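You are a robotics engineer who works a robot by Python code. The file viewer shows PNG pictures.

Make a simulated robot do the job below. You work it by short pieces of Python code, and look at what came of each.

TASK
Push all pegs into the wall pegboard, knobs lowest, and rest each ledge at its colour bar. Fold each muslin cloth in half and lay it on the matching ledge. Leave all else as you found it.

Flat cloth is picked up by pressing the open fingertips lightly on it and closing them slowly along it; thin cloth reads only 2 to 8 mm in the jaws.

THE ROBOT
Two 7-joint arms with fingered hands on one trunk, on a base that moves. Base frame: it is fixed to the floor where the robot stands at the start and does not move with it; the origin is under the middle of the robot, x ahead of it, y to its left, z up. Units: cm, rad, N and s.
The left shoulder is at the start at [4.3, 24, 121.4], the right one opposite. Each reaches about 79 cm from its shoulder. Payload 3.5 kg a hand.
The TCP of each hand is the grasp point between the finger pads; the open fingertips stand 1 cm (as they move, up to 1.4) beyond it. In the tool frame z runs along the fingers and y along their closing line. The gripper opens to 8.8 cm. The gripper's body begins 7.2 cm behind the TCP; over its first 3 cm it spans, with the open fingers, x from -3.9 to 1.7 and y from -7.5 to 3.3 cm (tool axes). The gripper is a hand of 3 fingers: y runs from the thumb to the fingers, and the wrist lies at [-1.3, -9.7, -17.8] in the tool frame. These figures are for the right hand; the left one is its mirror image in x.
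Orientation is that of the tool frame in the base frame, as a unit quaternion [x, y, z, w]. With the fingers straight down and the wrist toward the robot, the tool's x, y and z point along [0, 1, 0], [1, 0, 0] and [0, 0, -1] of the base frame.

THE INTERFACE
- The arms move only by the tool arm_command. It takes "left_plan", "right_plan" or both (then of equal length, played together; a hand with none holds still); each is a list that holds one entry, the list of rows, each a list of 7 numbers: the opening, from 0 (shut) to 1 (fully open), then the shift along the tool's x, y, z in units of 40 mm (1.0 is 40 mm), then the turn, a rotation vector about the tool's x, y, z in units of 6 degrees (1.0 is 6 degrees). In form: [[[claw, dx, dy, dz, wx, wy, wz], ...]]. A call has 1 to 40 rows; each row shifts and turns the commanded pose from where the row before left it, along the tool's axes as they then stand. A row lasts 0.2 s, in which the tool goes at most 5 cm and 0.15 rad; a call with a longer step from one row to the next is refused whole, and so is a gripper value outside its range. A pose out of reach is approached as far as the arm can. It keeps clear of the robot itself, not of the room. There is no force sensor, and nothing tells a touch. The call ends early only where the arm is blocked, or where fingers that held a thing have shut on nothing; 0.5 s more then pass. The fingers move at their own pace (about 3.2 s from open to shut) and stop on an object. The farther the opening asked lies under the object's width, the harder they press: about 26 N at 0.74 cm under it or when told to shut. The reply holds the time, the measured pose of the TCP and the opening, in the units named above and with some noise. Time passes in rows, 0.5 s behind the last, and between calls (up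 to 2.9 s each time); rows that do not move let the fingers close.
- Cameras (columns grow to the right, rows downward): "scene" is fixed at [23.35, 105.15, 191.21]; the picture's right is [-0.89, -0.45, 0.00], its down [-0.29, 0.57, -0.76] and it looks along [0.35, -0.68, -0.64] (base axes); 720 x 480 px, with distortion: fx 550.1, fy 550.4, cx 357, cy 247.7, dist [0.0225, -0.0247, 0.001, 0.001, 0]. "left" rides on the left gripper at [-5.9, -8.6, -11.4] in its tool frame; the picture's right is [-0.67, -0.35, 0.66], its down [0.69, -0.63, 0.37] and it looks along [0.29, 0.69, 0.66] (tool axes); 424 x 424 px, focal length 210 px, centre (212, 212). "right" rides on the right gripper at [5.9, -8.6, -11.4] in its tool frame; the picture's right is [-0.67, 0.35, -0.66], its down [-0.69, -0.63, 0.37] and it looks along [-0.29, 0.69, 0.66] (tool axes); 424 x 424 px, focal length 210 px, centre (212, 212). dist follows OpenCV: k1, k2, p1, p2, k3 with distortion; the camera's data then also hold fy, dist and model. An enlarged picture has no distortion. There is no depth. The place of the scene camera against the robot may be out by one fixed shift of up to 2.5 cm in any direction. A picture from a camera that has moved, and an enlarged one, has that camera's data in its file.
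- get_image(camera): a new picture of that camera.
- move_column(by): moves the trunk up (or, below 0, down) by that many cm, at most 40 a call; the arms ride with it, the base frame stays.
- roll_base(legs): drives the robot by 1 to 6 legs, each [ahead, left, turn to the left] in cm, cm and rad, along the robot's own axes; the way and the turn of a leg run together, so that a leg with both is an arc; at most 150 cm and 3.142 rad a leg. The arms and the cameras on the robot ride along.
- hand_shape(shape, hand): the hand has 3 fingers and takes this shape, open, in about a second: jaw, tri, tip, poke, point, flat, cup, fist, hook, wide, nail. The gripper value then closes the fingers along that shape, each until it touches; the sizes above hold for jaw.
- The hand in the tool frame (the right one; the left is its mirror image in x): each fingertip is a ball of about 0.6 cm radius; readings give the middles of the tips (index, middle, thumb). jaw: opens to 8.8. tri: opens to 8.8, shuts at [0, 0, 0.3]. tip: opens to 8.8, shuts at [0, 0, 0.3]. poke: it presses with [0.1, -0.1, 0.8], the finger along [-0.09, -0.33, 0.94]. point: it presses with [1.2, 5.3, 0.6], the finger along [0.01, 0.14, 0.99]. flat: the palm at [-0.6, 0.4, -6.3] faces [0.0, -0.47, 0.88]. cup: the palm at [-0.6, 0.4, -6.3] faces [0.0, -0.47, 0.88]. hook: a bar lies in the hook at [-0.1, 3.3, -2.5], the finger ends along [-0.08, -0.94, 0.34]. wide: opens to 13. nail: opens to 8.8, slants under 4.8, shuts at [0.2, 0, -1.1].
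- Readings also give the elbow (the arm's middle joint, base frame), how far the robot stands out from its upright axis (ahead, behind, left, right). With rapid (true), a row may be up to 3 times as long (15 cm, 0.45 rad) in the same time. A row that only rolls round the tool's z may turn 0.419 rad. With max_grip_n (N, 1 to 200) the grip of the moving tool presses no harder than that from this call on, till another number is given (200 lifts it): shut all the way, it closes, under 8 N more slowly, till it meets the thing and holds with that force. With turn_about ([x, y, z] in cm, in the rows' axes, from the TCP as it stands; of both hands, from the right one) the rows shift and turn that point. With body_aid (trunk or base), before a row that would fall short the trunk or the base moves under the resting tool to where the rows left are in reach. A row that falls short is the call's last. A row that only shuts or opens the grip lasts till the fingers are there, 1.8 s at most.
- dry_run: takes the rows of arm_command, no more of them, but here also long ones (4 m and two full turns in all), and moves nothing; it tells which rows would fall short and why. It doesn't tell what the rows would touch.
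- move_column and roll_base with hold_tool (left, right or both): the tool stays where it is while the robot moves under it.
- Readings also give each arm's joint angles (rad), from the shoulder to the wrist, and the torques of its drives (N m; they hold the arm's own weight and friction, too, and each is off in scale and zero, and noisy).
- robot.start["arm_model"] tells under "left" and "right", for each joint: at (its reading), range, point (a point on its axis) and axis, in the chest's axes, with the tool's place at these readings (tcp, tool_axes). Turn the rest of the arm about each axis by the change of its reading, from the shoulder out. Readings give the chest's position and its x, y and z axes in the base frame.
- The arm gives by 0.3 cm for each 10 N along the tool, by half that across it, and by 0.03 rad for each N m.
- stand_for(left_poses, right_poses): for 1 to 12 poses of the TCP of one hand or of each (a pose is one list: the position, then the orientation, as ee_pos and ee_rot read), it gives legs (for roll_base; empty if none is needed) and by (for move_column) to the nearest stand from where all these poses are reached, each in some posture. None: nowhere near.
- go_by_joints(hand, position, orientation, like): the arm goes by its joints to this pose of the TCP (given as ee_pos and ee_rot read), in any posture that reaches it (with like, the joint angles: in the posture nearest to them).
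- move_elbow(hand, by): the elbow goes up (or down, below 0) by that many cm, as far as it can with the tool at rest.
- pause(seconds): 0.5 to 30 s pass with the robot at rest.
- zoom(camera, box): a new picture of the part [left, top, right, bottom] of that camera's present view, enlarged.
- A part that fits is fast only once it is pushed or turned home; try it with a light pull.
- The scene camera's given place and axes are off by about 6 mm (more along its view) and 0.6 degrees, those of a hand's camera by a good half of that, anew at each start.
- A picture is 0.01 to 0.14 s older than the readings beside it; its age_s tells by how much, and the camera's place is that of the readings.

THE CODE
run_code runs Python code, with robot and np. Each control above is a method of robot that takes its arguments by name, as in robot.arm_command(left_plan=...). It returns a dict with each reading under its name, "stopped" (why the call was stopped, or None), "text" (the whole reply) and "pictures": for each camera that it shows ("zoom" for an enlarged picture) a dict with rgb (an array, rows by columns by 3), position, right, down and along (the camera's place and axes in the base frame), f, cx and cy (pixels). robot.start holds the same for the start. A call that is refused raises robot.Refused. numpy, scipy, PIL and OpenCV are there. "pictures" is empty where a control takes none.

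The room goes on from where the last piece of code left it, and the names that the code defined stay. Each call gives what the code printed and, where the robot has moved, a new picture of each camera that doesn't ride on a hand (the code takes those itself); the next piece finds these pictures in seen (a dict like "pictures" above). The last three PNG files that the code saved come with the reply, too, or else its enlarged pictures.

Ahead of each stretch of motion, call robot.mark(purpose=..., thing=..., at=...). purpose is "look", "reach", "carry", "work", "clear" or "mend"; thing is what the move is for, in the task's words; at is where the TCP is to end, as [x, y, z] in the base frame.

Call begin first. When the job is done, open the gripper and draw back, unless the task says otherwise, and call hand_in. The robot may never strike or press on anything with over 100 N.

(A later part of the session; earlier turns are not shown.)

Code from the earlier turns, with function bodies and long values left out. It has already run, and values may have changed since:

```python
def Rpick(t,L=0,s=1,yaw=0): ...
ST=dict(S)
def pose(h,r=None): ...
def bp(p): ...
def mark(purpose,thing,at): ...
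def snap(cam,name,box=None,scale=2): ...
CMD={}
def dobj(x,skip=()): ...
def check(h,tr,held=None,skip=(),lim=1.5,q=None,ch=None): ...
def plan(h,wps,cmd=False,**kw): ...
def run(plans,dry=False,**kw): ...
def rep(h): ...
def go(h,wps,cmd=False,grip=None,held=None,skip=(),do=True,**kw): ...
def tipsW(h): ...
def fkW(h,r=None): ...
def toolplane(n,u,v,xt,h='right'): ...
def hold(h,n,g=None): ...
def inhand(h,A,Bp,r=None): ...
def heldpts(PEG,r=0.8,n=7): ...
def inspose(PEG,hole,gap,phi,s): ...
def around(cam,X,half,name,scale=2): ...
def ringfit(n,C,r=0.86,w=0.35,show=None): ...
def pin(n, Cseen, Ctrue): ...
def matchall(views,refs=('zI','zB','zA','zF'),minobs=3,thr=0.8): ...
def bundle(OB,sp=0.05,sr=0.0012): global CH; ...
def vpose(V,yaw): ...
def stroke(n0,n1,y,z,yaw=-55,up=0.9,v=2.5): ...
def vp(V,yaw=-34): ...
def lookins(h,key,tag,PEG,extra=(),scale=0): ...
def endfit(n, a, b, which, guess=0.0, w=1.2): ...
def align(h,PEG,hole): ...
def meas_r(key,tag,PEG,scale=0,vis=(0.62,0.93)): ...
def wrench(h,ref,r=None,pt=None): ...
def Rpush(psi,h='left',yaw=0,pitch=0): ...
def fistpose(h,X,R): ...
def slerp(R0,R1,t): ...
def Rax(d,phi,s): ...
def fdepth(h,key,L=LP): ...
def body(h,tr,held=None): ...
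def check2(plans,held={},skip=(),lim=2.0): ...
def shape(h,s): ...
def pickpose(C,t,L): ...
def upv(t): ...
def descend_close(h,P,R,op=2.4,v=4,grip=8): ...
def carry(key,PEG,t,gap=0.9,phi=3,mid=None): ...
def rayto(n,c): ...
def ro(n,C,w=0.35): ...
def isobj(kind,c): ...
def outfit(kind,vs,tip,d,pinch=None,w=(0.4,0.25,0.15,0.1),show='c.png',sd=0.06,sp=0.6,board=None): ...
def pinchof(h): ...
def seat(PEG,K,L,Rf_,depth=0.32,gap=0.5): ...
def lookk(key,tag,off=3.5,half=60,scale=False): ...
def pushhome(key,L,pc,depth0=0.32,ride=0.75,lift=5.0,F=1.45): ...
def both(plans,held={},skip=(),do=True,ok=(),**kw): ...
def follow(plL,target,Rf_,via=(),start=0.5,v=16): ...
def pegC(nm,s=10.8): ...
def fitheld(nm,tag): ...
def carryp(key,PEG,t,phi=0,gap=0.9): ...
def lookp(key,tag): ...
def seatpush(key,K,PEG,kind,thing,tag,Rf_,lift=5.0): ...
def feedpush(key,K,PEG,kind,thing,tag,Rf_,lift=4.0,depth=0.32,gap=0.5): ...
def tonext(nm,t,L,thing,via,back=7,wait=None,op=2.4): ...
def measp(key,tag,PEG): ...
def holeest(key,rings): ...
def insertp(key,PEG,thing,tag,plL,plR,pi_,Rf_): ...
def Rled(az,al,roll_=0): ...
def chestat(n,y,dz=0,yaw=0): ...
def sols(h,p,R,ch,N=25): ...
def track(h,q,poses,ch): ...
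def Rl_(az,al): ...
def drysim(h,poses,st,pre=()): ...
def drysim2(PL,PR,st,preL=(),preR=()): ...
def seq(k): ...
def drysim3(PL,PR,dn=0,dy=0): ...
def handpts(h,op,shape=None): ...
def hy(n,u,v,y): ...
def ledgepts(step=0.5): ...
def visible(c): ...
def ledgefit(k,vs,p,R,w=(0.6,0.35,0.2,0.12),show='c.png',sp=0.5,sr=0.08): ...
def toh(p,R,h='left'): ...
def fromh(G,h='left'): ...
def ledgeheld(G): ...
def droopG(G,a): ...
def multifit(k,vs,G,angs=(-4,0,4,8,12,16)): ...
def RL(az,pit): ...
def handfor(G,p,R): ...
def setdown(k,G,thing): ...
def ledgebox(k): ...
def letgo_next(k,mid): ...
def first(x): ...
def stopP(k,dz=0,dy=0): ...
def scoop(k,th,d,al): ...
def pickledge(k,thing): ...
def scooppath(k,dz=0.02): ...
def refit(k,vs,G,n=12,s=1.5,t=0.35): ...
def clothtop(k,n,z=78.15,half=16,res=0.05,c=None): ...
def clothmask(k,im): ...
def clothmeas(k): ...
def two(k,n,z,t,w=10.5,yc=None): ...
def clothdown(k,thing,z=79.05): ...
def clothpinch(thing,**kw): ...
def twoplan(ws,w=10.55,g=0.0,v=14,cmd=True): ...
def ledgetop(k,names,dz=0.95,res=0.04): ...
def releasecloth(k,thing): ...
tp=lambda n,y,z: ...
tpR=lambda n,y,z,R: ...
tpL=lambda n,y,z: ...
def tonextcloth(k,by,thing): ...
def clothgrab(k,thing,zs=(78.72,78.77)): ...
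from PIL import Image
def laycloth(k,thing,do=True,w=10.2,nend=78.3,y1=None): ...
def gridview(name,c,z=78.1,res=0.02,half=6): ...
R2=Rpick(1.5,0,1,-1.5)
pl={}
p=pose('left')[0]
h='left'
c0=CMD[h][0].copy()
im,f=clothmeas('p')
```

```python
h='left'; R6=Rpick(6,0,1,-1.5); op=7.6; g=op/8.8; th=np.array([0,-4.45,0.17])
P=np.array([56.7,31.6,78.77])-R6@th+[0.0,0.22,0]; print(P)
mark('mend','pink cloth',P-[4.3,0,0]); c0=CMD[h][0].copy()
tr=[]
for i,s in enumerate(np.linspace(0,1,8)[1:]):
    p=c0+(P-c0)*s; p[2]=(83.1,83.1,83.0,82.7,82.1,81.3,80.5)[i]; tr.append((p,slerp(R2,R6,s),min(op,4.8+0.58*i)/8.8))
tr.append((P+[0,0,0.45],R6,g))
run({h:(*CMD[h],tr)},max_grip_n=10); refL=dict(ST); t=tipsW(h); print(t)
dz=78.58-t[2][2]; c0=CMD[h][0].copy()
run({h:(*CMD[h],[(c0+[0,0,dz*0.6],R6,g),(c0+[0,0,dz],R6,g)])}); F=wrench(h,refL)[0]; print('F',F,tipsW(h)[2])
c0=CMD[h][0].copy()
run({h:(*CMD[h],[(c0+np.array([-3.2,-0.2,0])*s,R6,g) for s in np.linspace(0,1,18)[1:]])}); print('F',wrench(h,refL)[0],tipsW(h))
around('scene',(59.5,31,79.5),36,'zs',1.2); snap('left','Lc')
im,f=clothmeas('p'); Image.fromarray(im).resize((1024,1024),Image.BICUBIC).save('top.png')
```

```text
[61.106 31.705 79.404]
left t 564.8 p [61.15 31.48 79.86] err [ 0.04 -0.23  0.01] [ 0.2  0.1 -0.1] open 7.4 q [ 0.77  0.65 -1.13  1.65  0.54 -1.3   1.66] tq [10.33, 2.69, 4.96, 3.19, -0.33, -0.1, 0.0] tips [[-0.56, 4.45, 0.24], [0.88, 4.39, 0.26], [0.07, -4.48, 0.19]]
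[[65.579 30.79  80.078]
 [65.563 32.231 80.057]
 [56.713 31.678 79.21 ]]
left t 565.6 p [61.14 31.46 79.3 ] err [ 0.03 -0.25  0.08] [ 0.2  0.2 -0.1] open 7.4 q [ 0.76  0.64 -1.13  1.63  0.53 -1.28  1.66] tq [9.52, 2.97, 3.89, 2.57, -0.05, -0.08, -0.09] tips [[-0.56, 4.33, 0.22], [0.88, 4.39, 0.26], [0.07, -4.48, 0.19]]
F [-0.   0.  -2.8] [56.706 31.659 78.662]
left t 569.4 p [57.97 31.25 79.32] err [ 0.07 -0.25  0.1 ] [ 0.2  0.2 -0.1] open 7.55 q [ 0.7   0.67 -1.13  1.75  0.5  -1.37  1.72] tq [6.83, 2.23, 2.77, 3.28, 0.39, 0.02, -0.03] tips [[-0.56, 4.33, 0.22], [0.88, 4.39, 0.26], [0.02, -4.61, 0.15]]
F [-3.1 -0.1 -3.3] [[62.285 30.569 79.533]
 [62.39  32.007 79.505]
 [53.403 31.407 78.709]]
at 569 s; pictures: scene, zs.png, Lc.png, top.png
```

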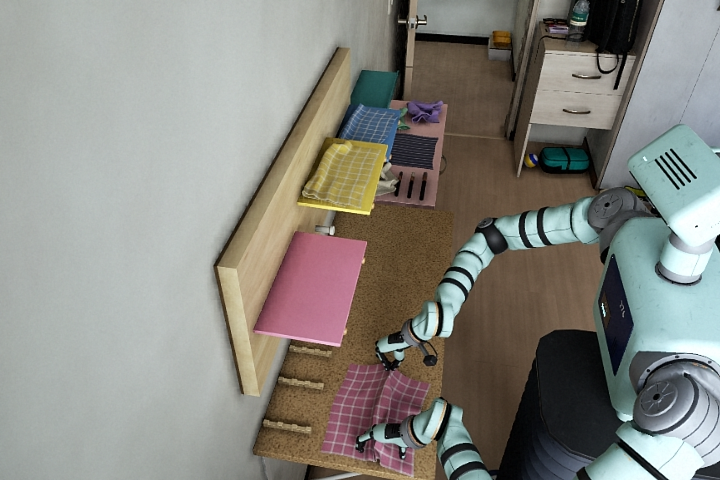

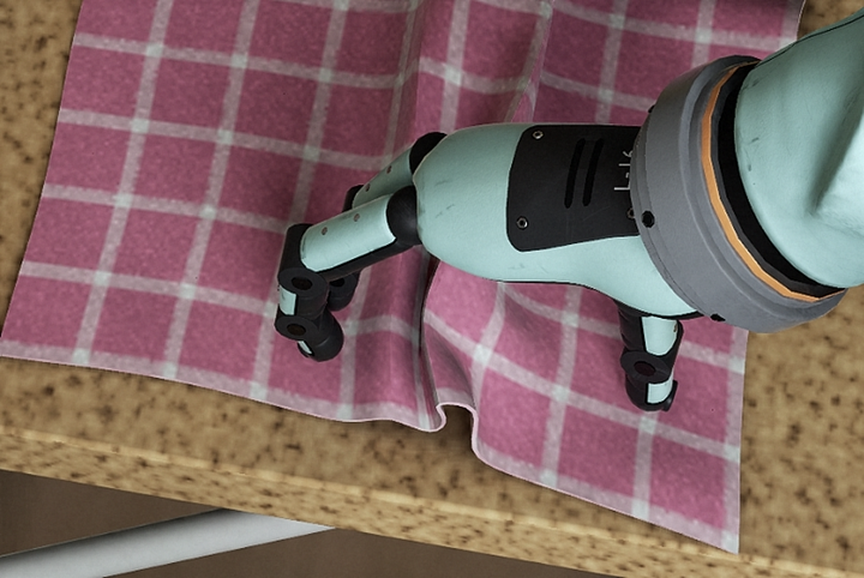

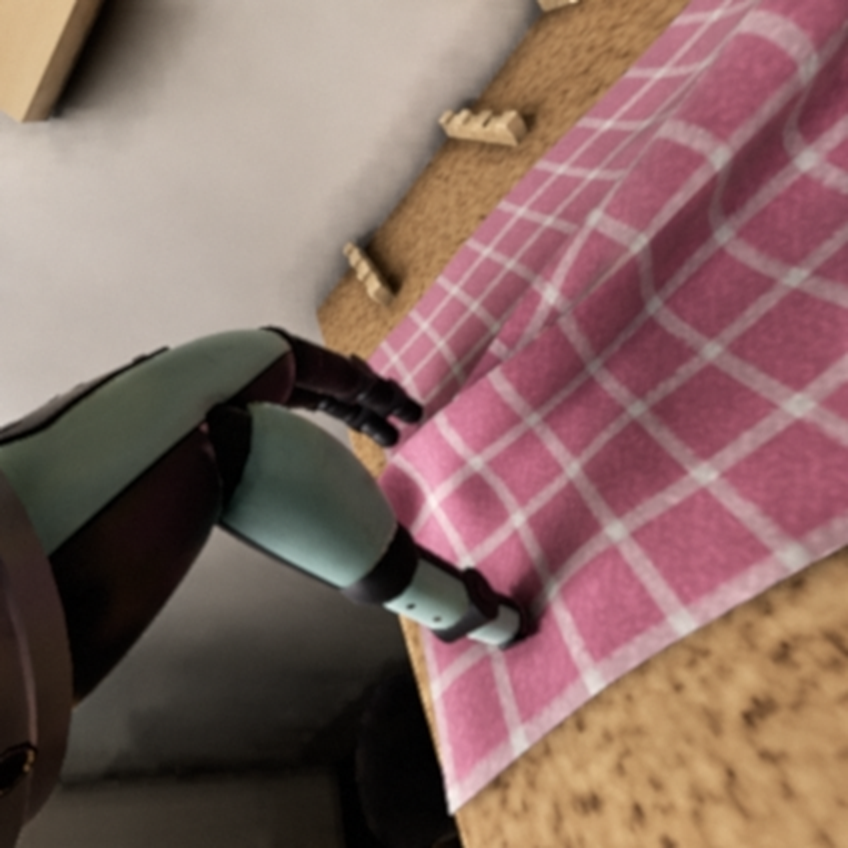

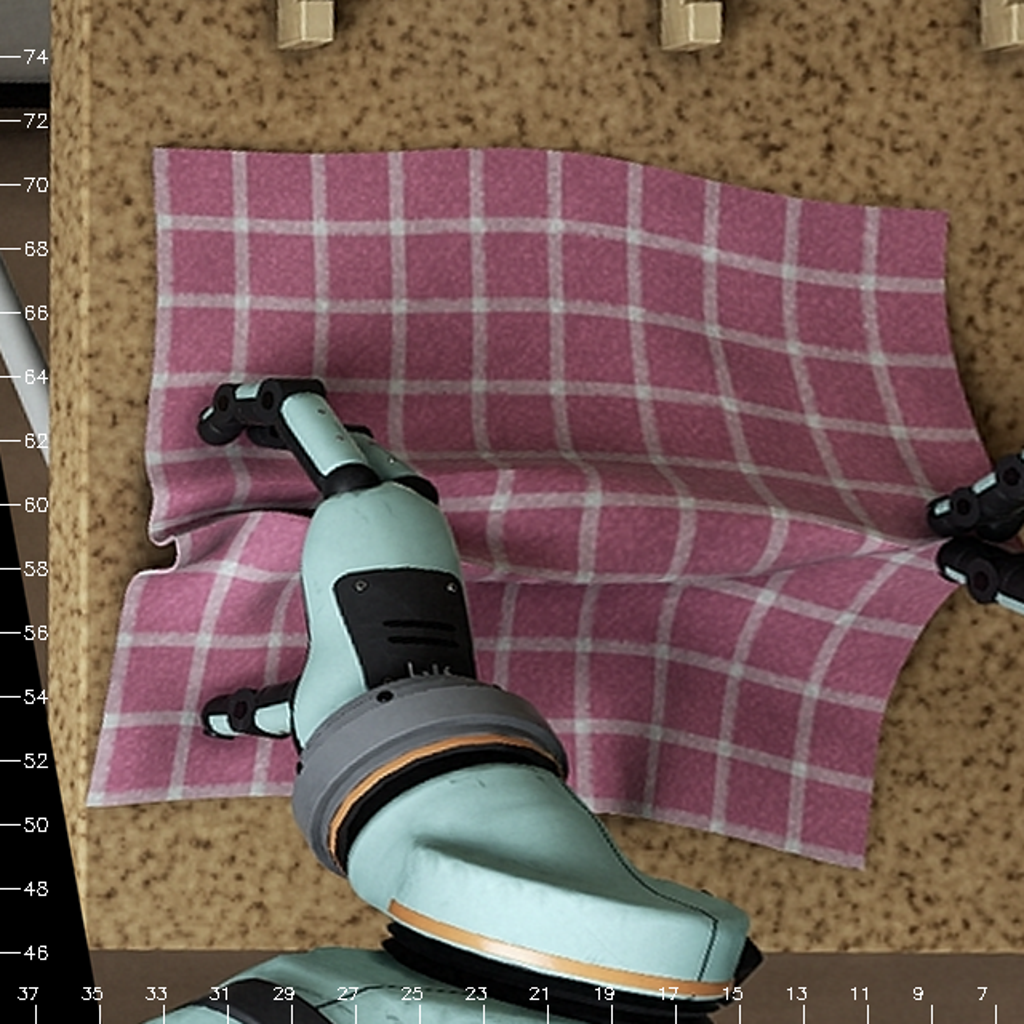

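```python
h='left'; th=np.array([0,-4.5,0.17]); T=CMD[h][0]+R6@th
tr=[]
for s in np.linspace(0,1,17)[1:]:
    R_=Rpick(6+7*min(1,s*1.5),0,1,-1.5); tr.append((T+np.array([-3.2,-0.3,-0.02])*s-R_@th,R_,g))
run({h:(*CMD[h],tr)}); print('F',wrench(h,refL)[0],tipsW(h))
around('scene',(58.5,31,79.5),38,'zs',1.2); snap('left','Lc')
im,f=clothmeas('p'); Image.fromarray(im).resize((1024,1024),Image.BICUBIC).save('top.png')
```

```text
left t 573.0 p [54.76 31.04 79.94] err [ 0.17 -0.17  0.2 ] [-0.  -0.  -0.1] open 7.55 q [ 0.6   0.69 -1.15  1.9   0.29 -1.44  1.84] tq [3.72, 2.19, 0.59, 3.1, 1.02, 0.13, -0.12] tips [[-0.56, 4.33, 0.22], [0.88, 4.39, 0.26], [-0.01, -4.32, 0.28]]
F [-7.5  1.1 -4.1] [[59.012 30.365 80.702]
 [59.119 31.802 80.676]
 [50.617 31.144 78.693]]
at 573 s; pictures: scene, zs.png, Lc.png, top.png
```

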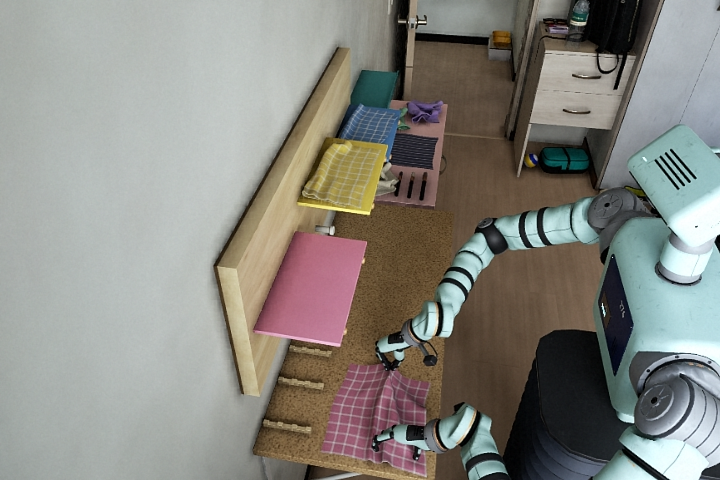

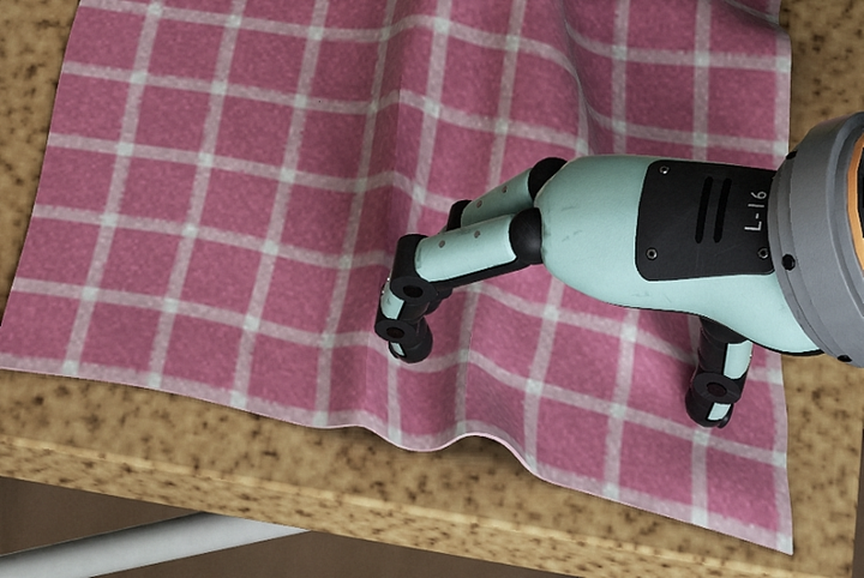

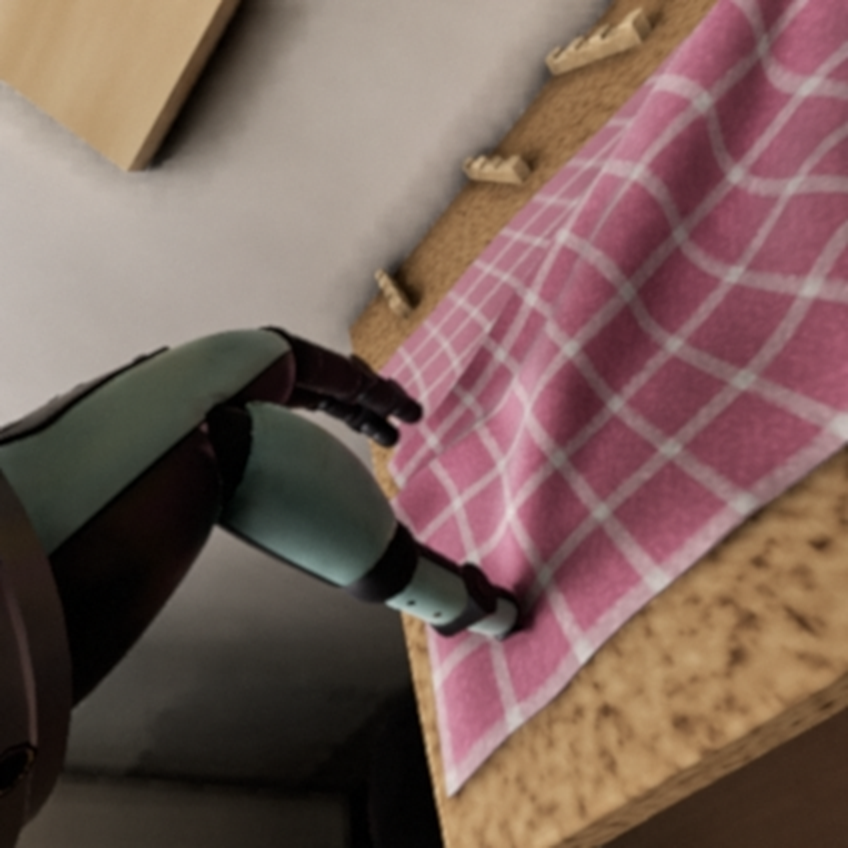

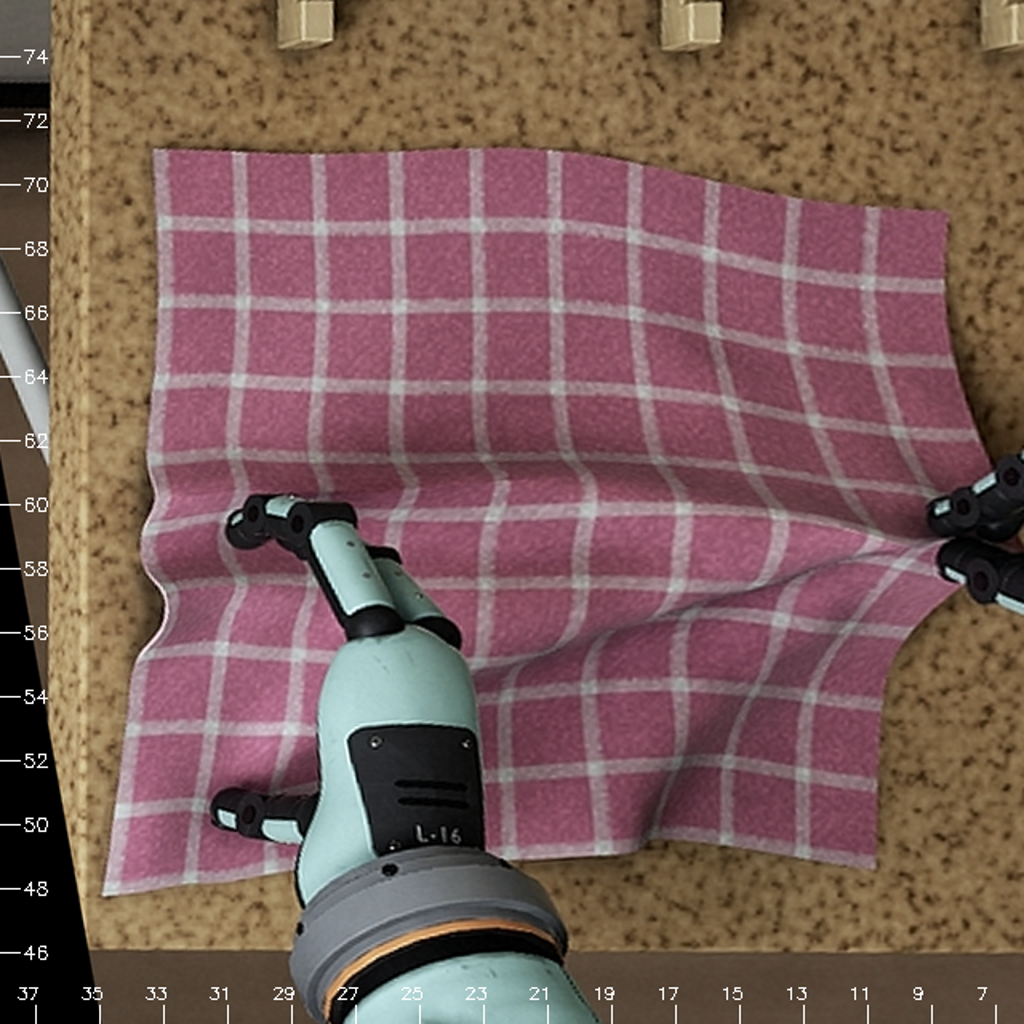

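```python
h='left'; R2=Rpick(1.2,0,1,-1.5); op=1.95; g=op/8.8; P=np.array([59.42,30.0,79.0])
mark('mend','pink cloth',P); c0,R0=CMD[h][0].copy(),CMD[h][1]
tr=[(c0+[0.15,0,0.9],R0,7.6/8.8)]
zz=(81.5,81.8,81.9,81.9,81.8,81.7,81.6,81.5,81.4,81.3,81.1)
for i,s in enumerate(np.linspace(0,1,12)[1:]):
    s2=min(1,s*1.15); s2=s2*s2*(3-2*s2); p=c0+(P-c0)*s2; p[2]=zz[i]; tr.append((p,slerp(R0,R2,s2),max(op,7.6-0.55*(i+1))/8.8))
tr.append((P+[0,0,1.7],R2,g))
run({h:(*CMD[h],tr)},max_grip_n=10); refL=dict(ST); t=tipsW(h); print(t)
around('scene',(59.5,30,79.0),26,'zs0',1.2); snap('left','Lc',None,0); Image.fromarray(gridview('Lc',P,z=78.9)).save('g.png')
```

```text
left t 576.0 p [59.42 29.78 80.7 ] err [-0.   -0.22 -0.  ] [ 0.1 -0.1 -0.2] open 1.92 q [ 0.77  0.62 -1.09  1.7   0.67 -1.43  1.65] tq [10.32, 3.1, 4.87, 3.28, -0.31, -0.07, 0.03] tips [[-0.46, 1.64, 0.31], [0.86, 1.57, 0.25], [0.03, -1.68, 0.33]]
[[61.048 29.272 80.427]
 [61.015 30.593 80.489]
 [57.745 29.859 80.331]]
at 576 s; pictures: scene, zs0.png, g.png
```

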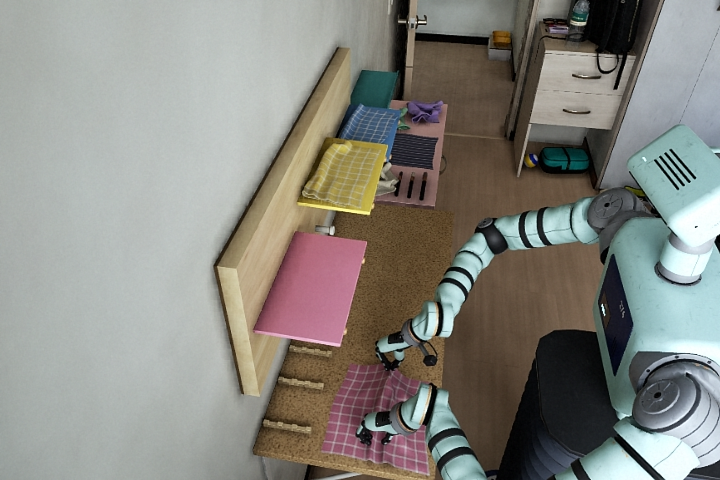

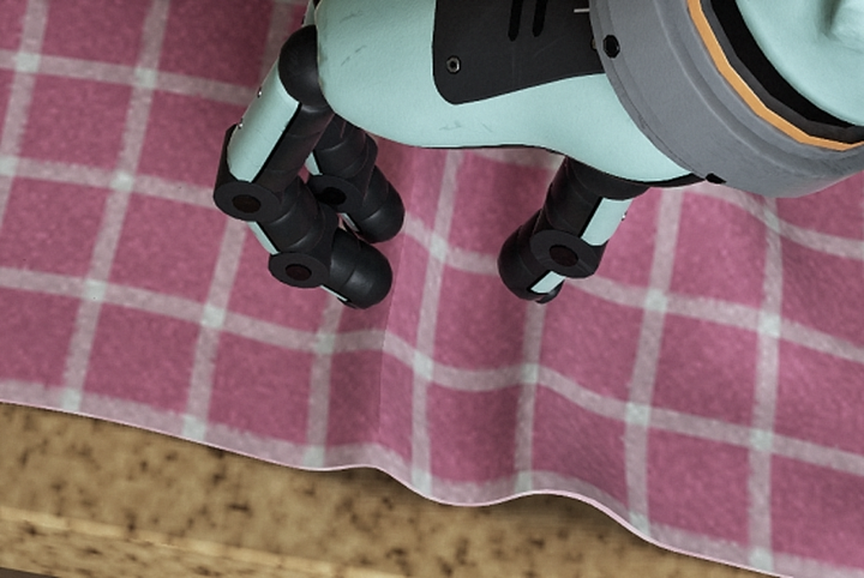

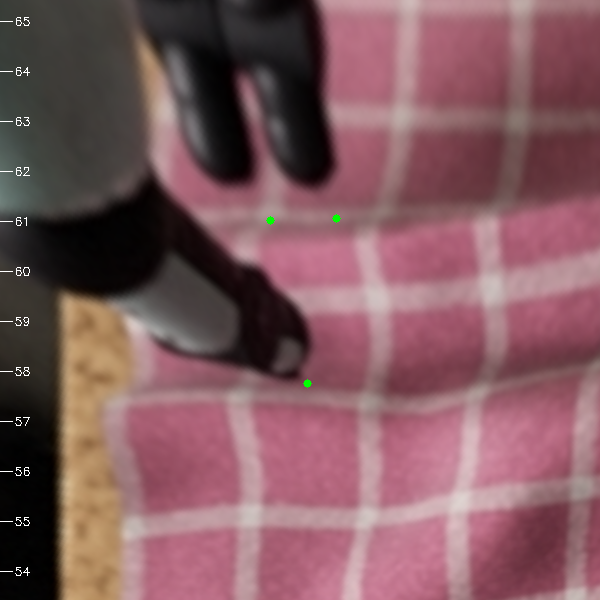

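```python
h='left'; R2=Rpick(0.4,0,1,-1.5); c0=CMD[h][0].copy(); P=np.array([c0[0]-0.28,c0[1],0])
run({h:(*CMD[h],[(P+[0,0,z],R2,g) for z in(80.3,79.9,79.5,79.15,78.82)])}); print('F',wrench(h,refL)[0],tipsW(h))
around('scene',(59.5,30,79.0),26,'zs',1.2); around('left',(59.5,29.5,78.5),90,'Lc',1.6)
```

```text
left t 577.4 p [59.1  29.77 79.02] err [-0.04 -0.23  0.2 ] [ 0.  -0.4 -0.2] open 1.96 q [ 0.76  0.61 -1.12  1.65  0.64 -1.37  1.65] tq [9.01, 2.18, 3.13, 1.81, 0.08, 0.0, -0.06] tips [[-0.46, 1.64, 0.31], [0.97, 1.64, 0.34], [-0.05, -1.58, 0.25]]
F [ 1.2 -0.8 -6.2] [[60.729 29.263 78.733]
 [60.772 30.693 78.705]
 [57.522 29.767 78.747]]
at 577 s; pictures: scene, zs.png, Lc.png
```

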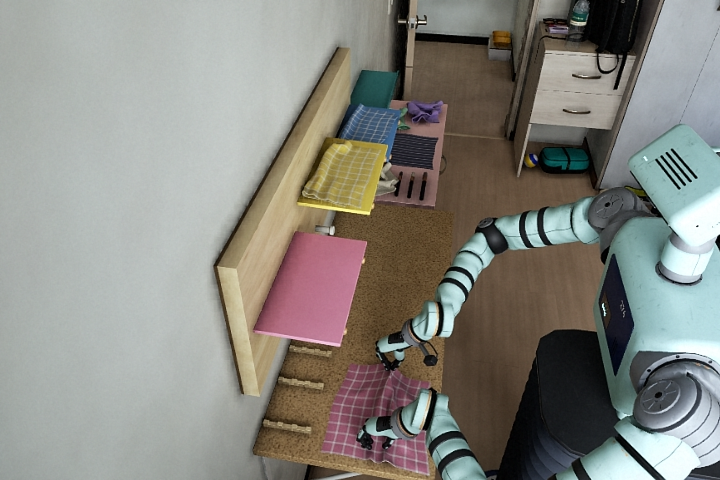

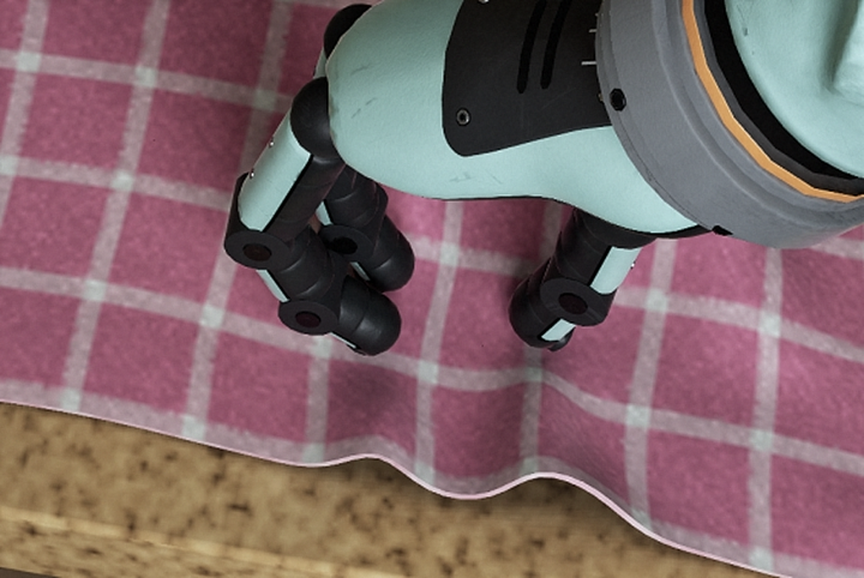

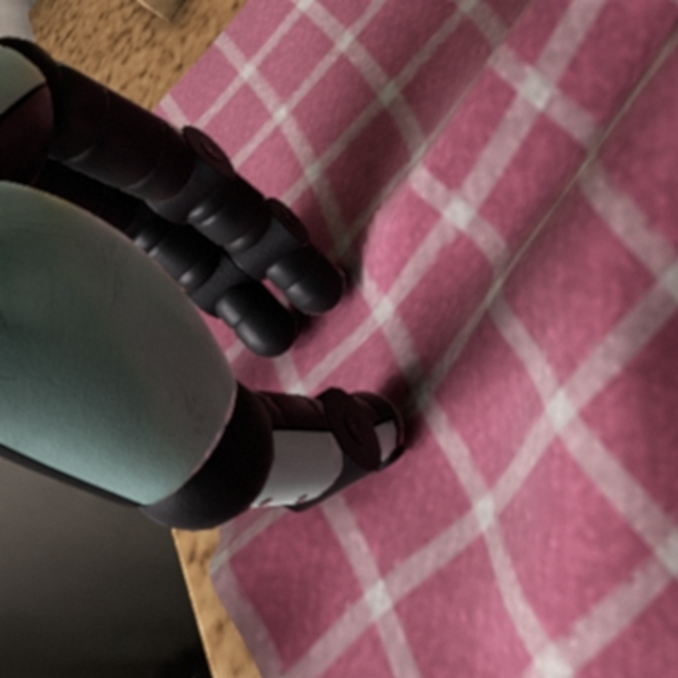

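```python
h='left'; c0=CMD[h][0].copy(); mark('work','pink cloth',c0)
run({h:(*CMD[h],[(c0+[0.03*i,0,0.07-0.01*i],R2,0.0) for i in range(1,4)])},max_grip_n=5.5); print('F',wrench(h,refL)[0],tipsW(h))
around('scene',(59.5,30,79.0),26,'zs',1.2); around('left',(59.5,29.5,78.5),90,'Lc',1.6)
```

```text
left t 579.2 p [59.18 29.72 78.96] err [-0.05 -0.28  0.1 ] [-0.1 -0.1 -0.2] open 0.0 q [ 0.76  0.61 -1.12  1.64  0.65 -1.37  1.64] tq [9.85, 2.99, 4.42, 2.27, -0.28, -0.24, -0.04] tips [[-0.52, -0.43, 0.05], [0.89, -0.12, 0.22], [0.02, -1.0, 0.18]]
F [ 0.8  0.6 -2.4] [[58.732 29.209 78.907]
 [59.085 30.609 78.738]
 [58.179 29.765 78.772]]
at 579 s; pictures: scene, zs.png, Lc.png
```

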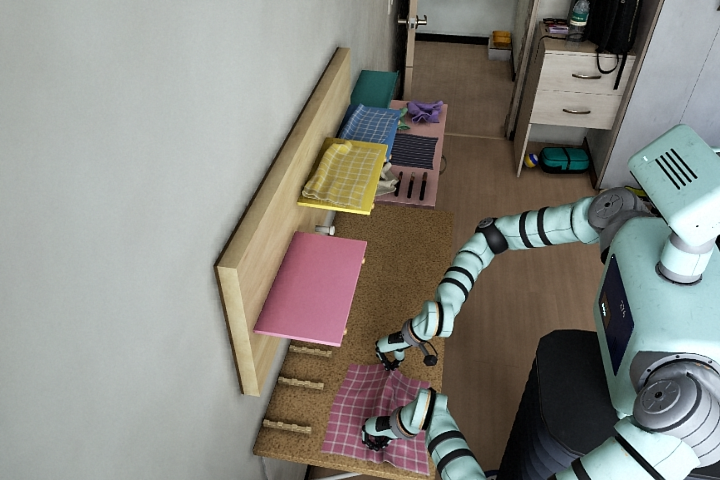

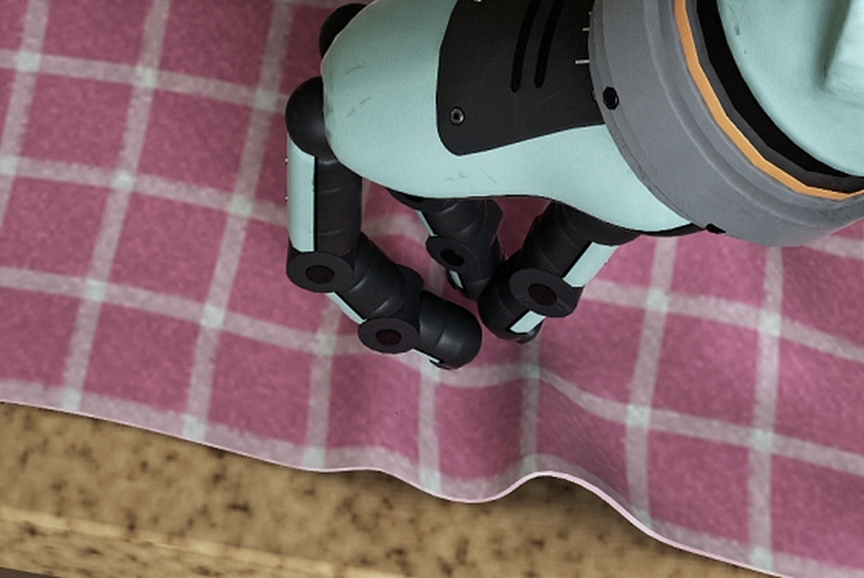

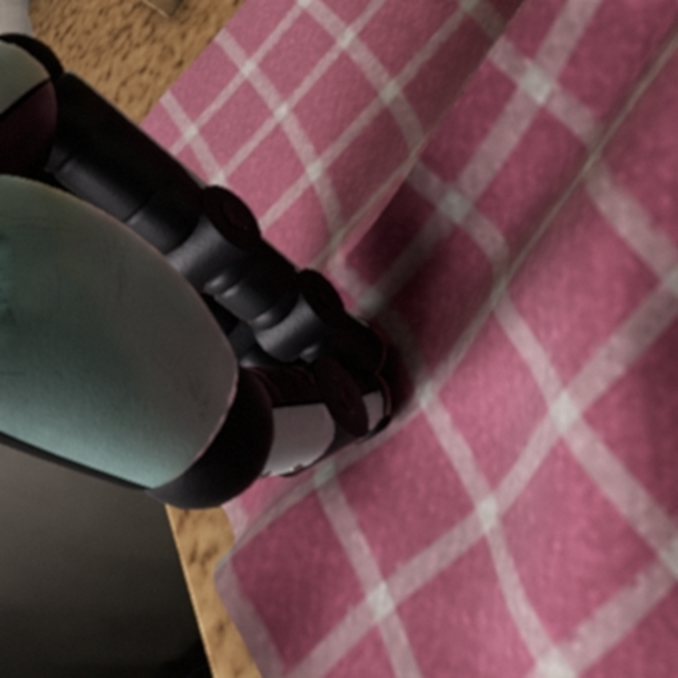

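```python
mark('mend','pink cloth',(59.5,13,88.5))
cL,RL=CMD['left'][0].copy(),CMD['left'][1]; cR,RR=CMD['right'][0].copy(),CMD['right'][1]
N=11; trL=[];trR=[]
for i in range(N):
    s=(i+1)/N; e=s*s*(3-2*s)
    trL.append((cL+[0.1*s,0.2*s,min(4.6,0.6+0.7*i)],RL,min(5.4,0.6+0.55*i)/8.8)); trR.append((cR+[0.5*e,1.6*e,5.6*e],RR,0.0))
pl={'left':(cL,RL,trL),'right':(cR,RR,trR)}; r=both(pl,ok=[('thumb','table'),('idx','table'),('mid','table')],max_grip_n=10)
around('scene',(59.5,27,80),42,'zs',1.3); snap('left','Lc')
im,f=clothmeas('p'); Image.fromarray(im).resize((1024,1024),Image.BICUBIC).save('top.png')
```

```text
left rows 11 ikerr 0.00 step 0.02 q [ 0.8   0.66 -1.07  1.75  0.77 -1.49  1.66] elb [ 35.  57. 104.] near: {('thumb', 'table'): (0.68, 0), ('idx', 'table'): (0.65, 0), ('mid', 'table'): (0.65, 0)}
right rows 11 ikerr 0.00 step 0.02 q [ 0.98  0.57 -1.12  1.75  0.93 -1.7   1.86] elb [ 39. -14. 107.] near: {}
arms: {('cam', 'cam'): (1.6, 6)}
dry: ok
left t 581.7 p [59.28 30.02 83.44] err [-0.05 -0.18 -0.02] [-0.1 -0.1 -0.2] open 5.22 q [ 0.79  0.65 -1.05  1.77  0.76 -1.51  1.66] tq [10.79, 2.47, 5.13, 3.18, -0.34, -0.04, -0.01] tips [[-0.54, 3.29, 0.26], [0.95, 3.31, 0.33], [0.1, -3.33, 0.3]]
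right t 581.7 p [59.99 13.02 88.53] err [-0.06 -0.13  0.01] [ 0.3 -0.1 -0.1] open 0.0 q [ 0.99  0.58 -1.13  1.78  0.93 -1.71  1.88] tq [12.11, 3.18, 4.94, 2.25, -0.35, -0.07, 0.03] tips [[0.5, -0.29, 0.2], [-1.09, -0.27, 0.24], [0.03, -1.23, 0.28]]
at 582 s; pictures: scene, zs.png, Lc.png, top.png
```

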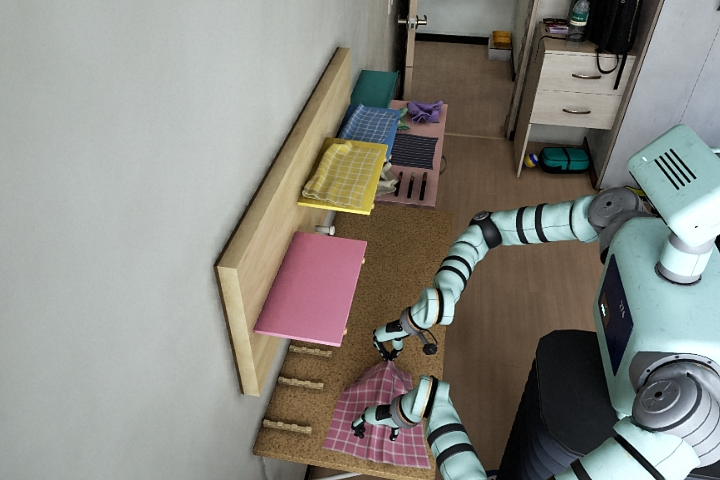

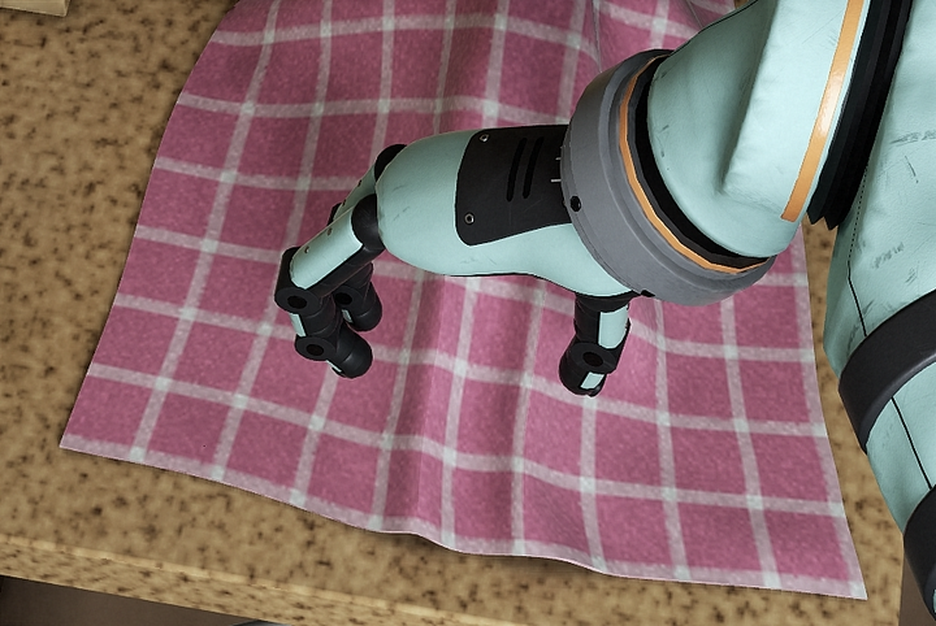

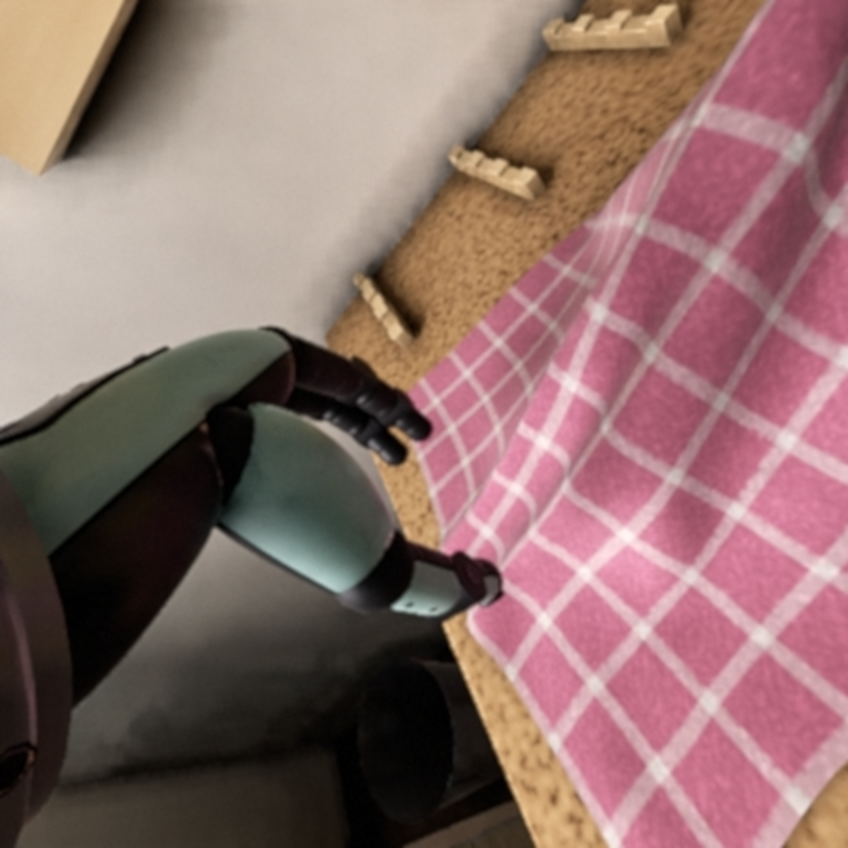

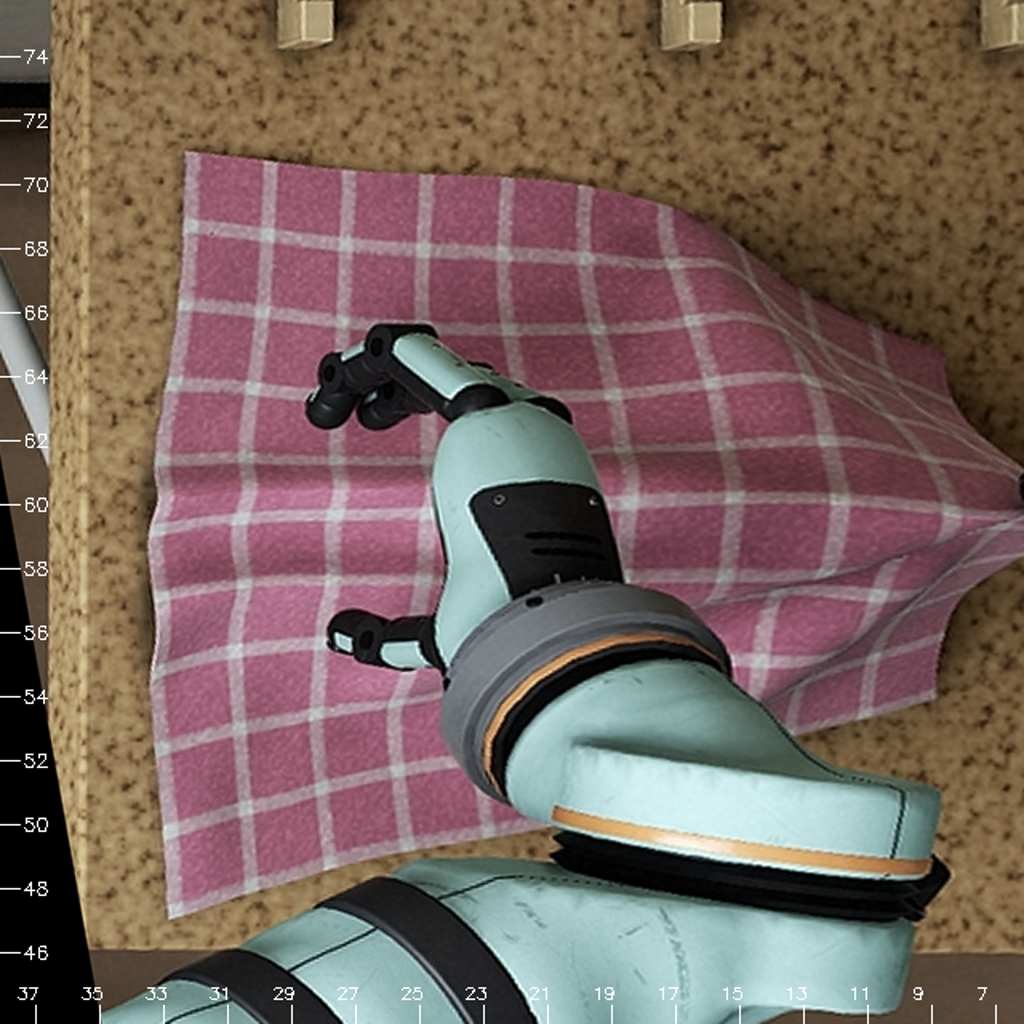

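```python
h='left'; R8=Rpick(9,0,1,-1); op=2.7; g=op/8.8; th=np.array([0,-2.0,0.28])
P=np.array([57.8,30.5,78.77])-R8@th+[0.05,0.2,0]; print(P); mark('mend','pink cloth',P+[0.9,0,-0.3])
c0,R0=CMD[h][0].copy(),CMD[h][1]; tr=[]
for i,s in enumerate(np.linspace(0,1,7)[1:]):
    p=c0+(P-c0)*min(1,s*1.3); p[2]=(83.0,82.3,81.6,81.0,80.5,80.1)[i]; tr.append((p,slerp(R0,R8,min(1,s*1.3)),max(op,5.4-0.55*(i+1))/8.8))
run({h:(*CMD[h],tr)},max_grip_n=10); refL=dict(ST); t=tipsW(h); print(t)
dz=78.6-t[2][2]; c0=CMD[h][0].copy()+[57.8-t[2][0],0,0]
run({h:(*CMD[h],[(c0+[0,0,dz*0.45],R8,g),(c0+[0,0,dz*0.8],R8,g),(c0+[0,0,dz],R8,g)])}); F=wrench(h,refL)[0]; print('F',F,tipsW(h)[2])
around('scene',(59.5,30,79.0),26,'zs0',1.2)
c0=CMD[h][0].copy()
run({h:(*CMD[h],[(c0+np.array([1.1,0,0.02])*s,R8,g) for s in np.linspace(0,1,10)[1:]])}); print('F',wrench(h,refL)[0],tipsW(h))
around('scene',(59.5,30,79.0),26,'zs',1.2); around('left',(60,29.5,78.5),90,'Lc',1.6)
```

```text
[59.781 30.666 79.359]
left t 583.3 p [59.78 30.46 80.03] err [-0.   -0.2  -0.07] [ 0.1 -0.  -0.2] open 2.77 q [ 0.72  0.64 -1.12  1.71  0.44 -1.36  1.73] tq [9.71, 2.69, 4.58, 3.63, -0.46, -0.07, 0.04] tips [[-0.47, 1.89, 0.3], [1.06, 2.05, 0.31], [0.0, -1.9, 0.23]]
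[[61.684 29.952 80.029]
 [61.876 31.478 80.046]
 [57.94  30.502 79.505]]
left t 584.2 p [59.61 30.41 79.29] err [-0.03 -0.26  0.1 ] [-0.1  0.  -0.2] open 2.81 q [ 0.71  0.63 -1.13  1.7   0.42 -1.34  1.73] tq [8.84, 2.35, 3.52, 2.28, -0.12, 0.03, -0.05] tips [[-0.51, 1.94, 0.26], [0.97, 1.93, 0.31], [-0.04, -1.99, 0.21]]
F [ 1.9 -0.7 -5.2] [57.675 30.411 78.772]
left t 586.7 p [60.7  30.4  79.23] err [-0.04 -0.27  0.02] [-0.   0.1 -0.2] open 2.66 q [ 0.73  0.61 -1.13  1.65  0.43 -1.31  1.71] tq [9.93, 2.83, 4.5, 2.73, -0.46, 0.02, 0.06] tips [[-0.51, 1.94, 0.26], [0.97, 1.93, 0.31], [-0.08, -1.63, 0.25]]
F [ 2.8 -0.8 -3.1] [[62.648 29.849 79.274]
 [62.678 31.329 79.223]
 [59.13  30.354 78.73 ]]
at 587 s; pictures: scene, zs0.png, zs.png, Lc.png
```

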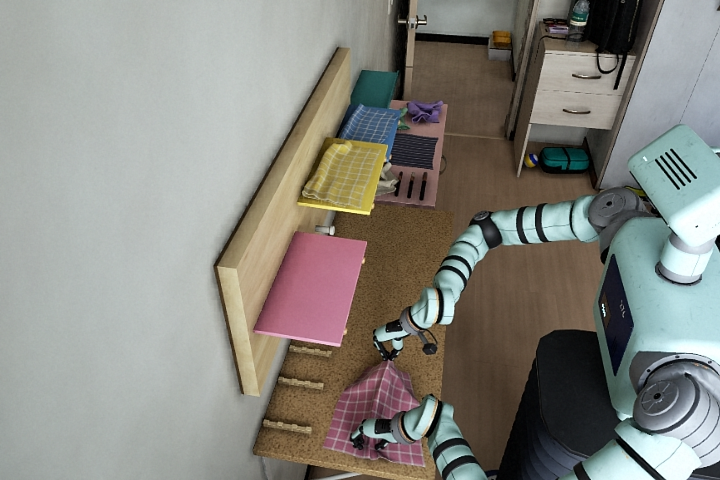

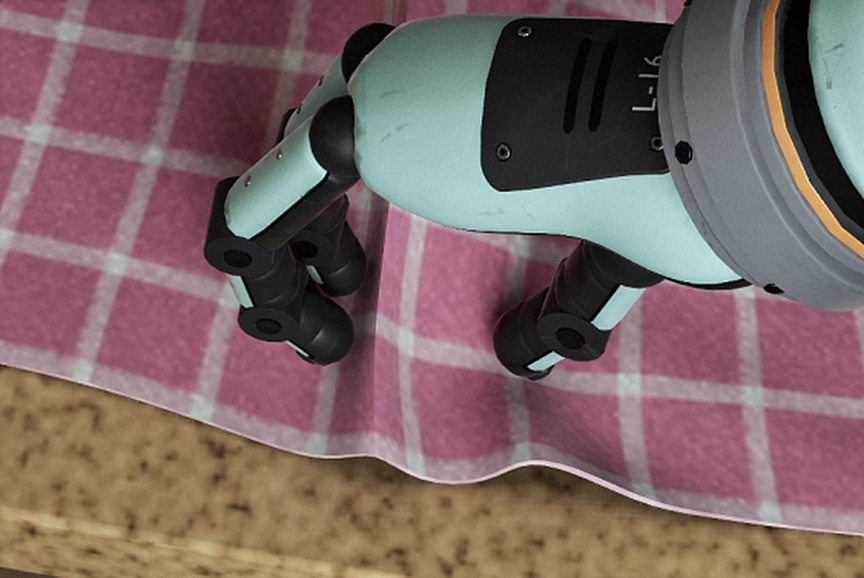

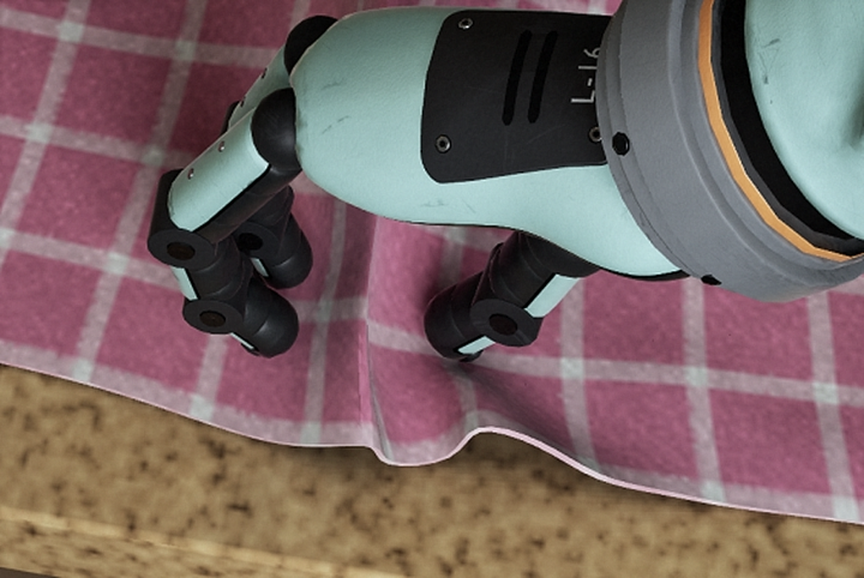

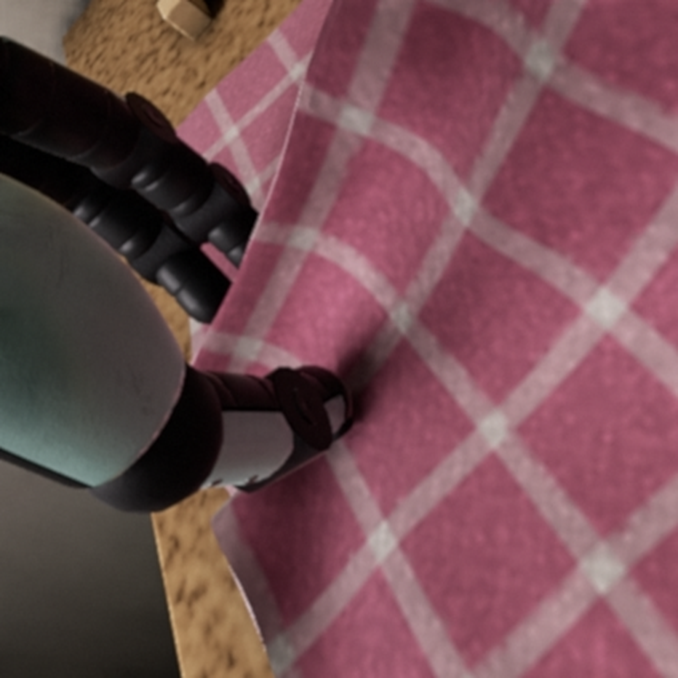

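```python
h='left'; c0=CMD[h][0].copy(); mark('work','pink cloth',c0+[-0.6,0,-0.2])
tr=[(c0+np.array([-0.55,0,-0.3])*s,Rpick(9-4*s,0,1,-1),0.0) for s in np.linspace(0,1,9)[1:]]
run({h:(*CMD[h],tr)},max_grip_n=6.5); print('F',wrench(h,refL)[0],tipsW(h))
around('scene',(59.5,30,79.0),24,'zs',1.2); around('left',(60,29.5,78.5),90,'Lc',1.6)
```

```text
left t 589.0 p [60.2  30.44 79.11] err [ 0.01 -0.23  0.2 ] [0.  0.  0.1] open 0.0 q [ 0.74  0.61 -1.12  1.65  0.54 -1.34  1.67] tq [8.18, 2.32, 2.78, 1.55, 0.08, -0.02, -0.05] tips [[-0.54, 0.33, 0.27], [0.87, 0.16, 0.41], [-0.11, -0.84, 0.25]]
F [ 1.9 -0.6 -7.8] [[60.545 29.893 78.869]
 [60.411 31.305 78.716]
 [59.385 30.342 78.788]]
at 589 s; pictures: scene, zs.png, Lc.png
```

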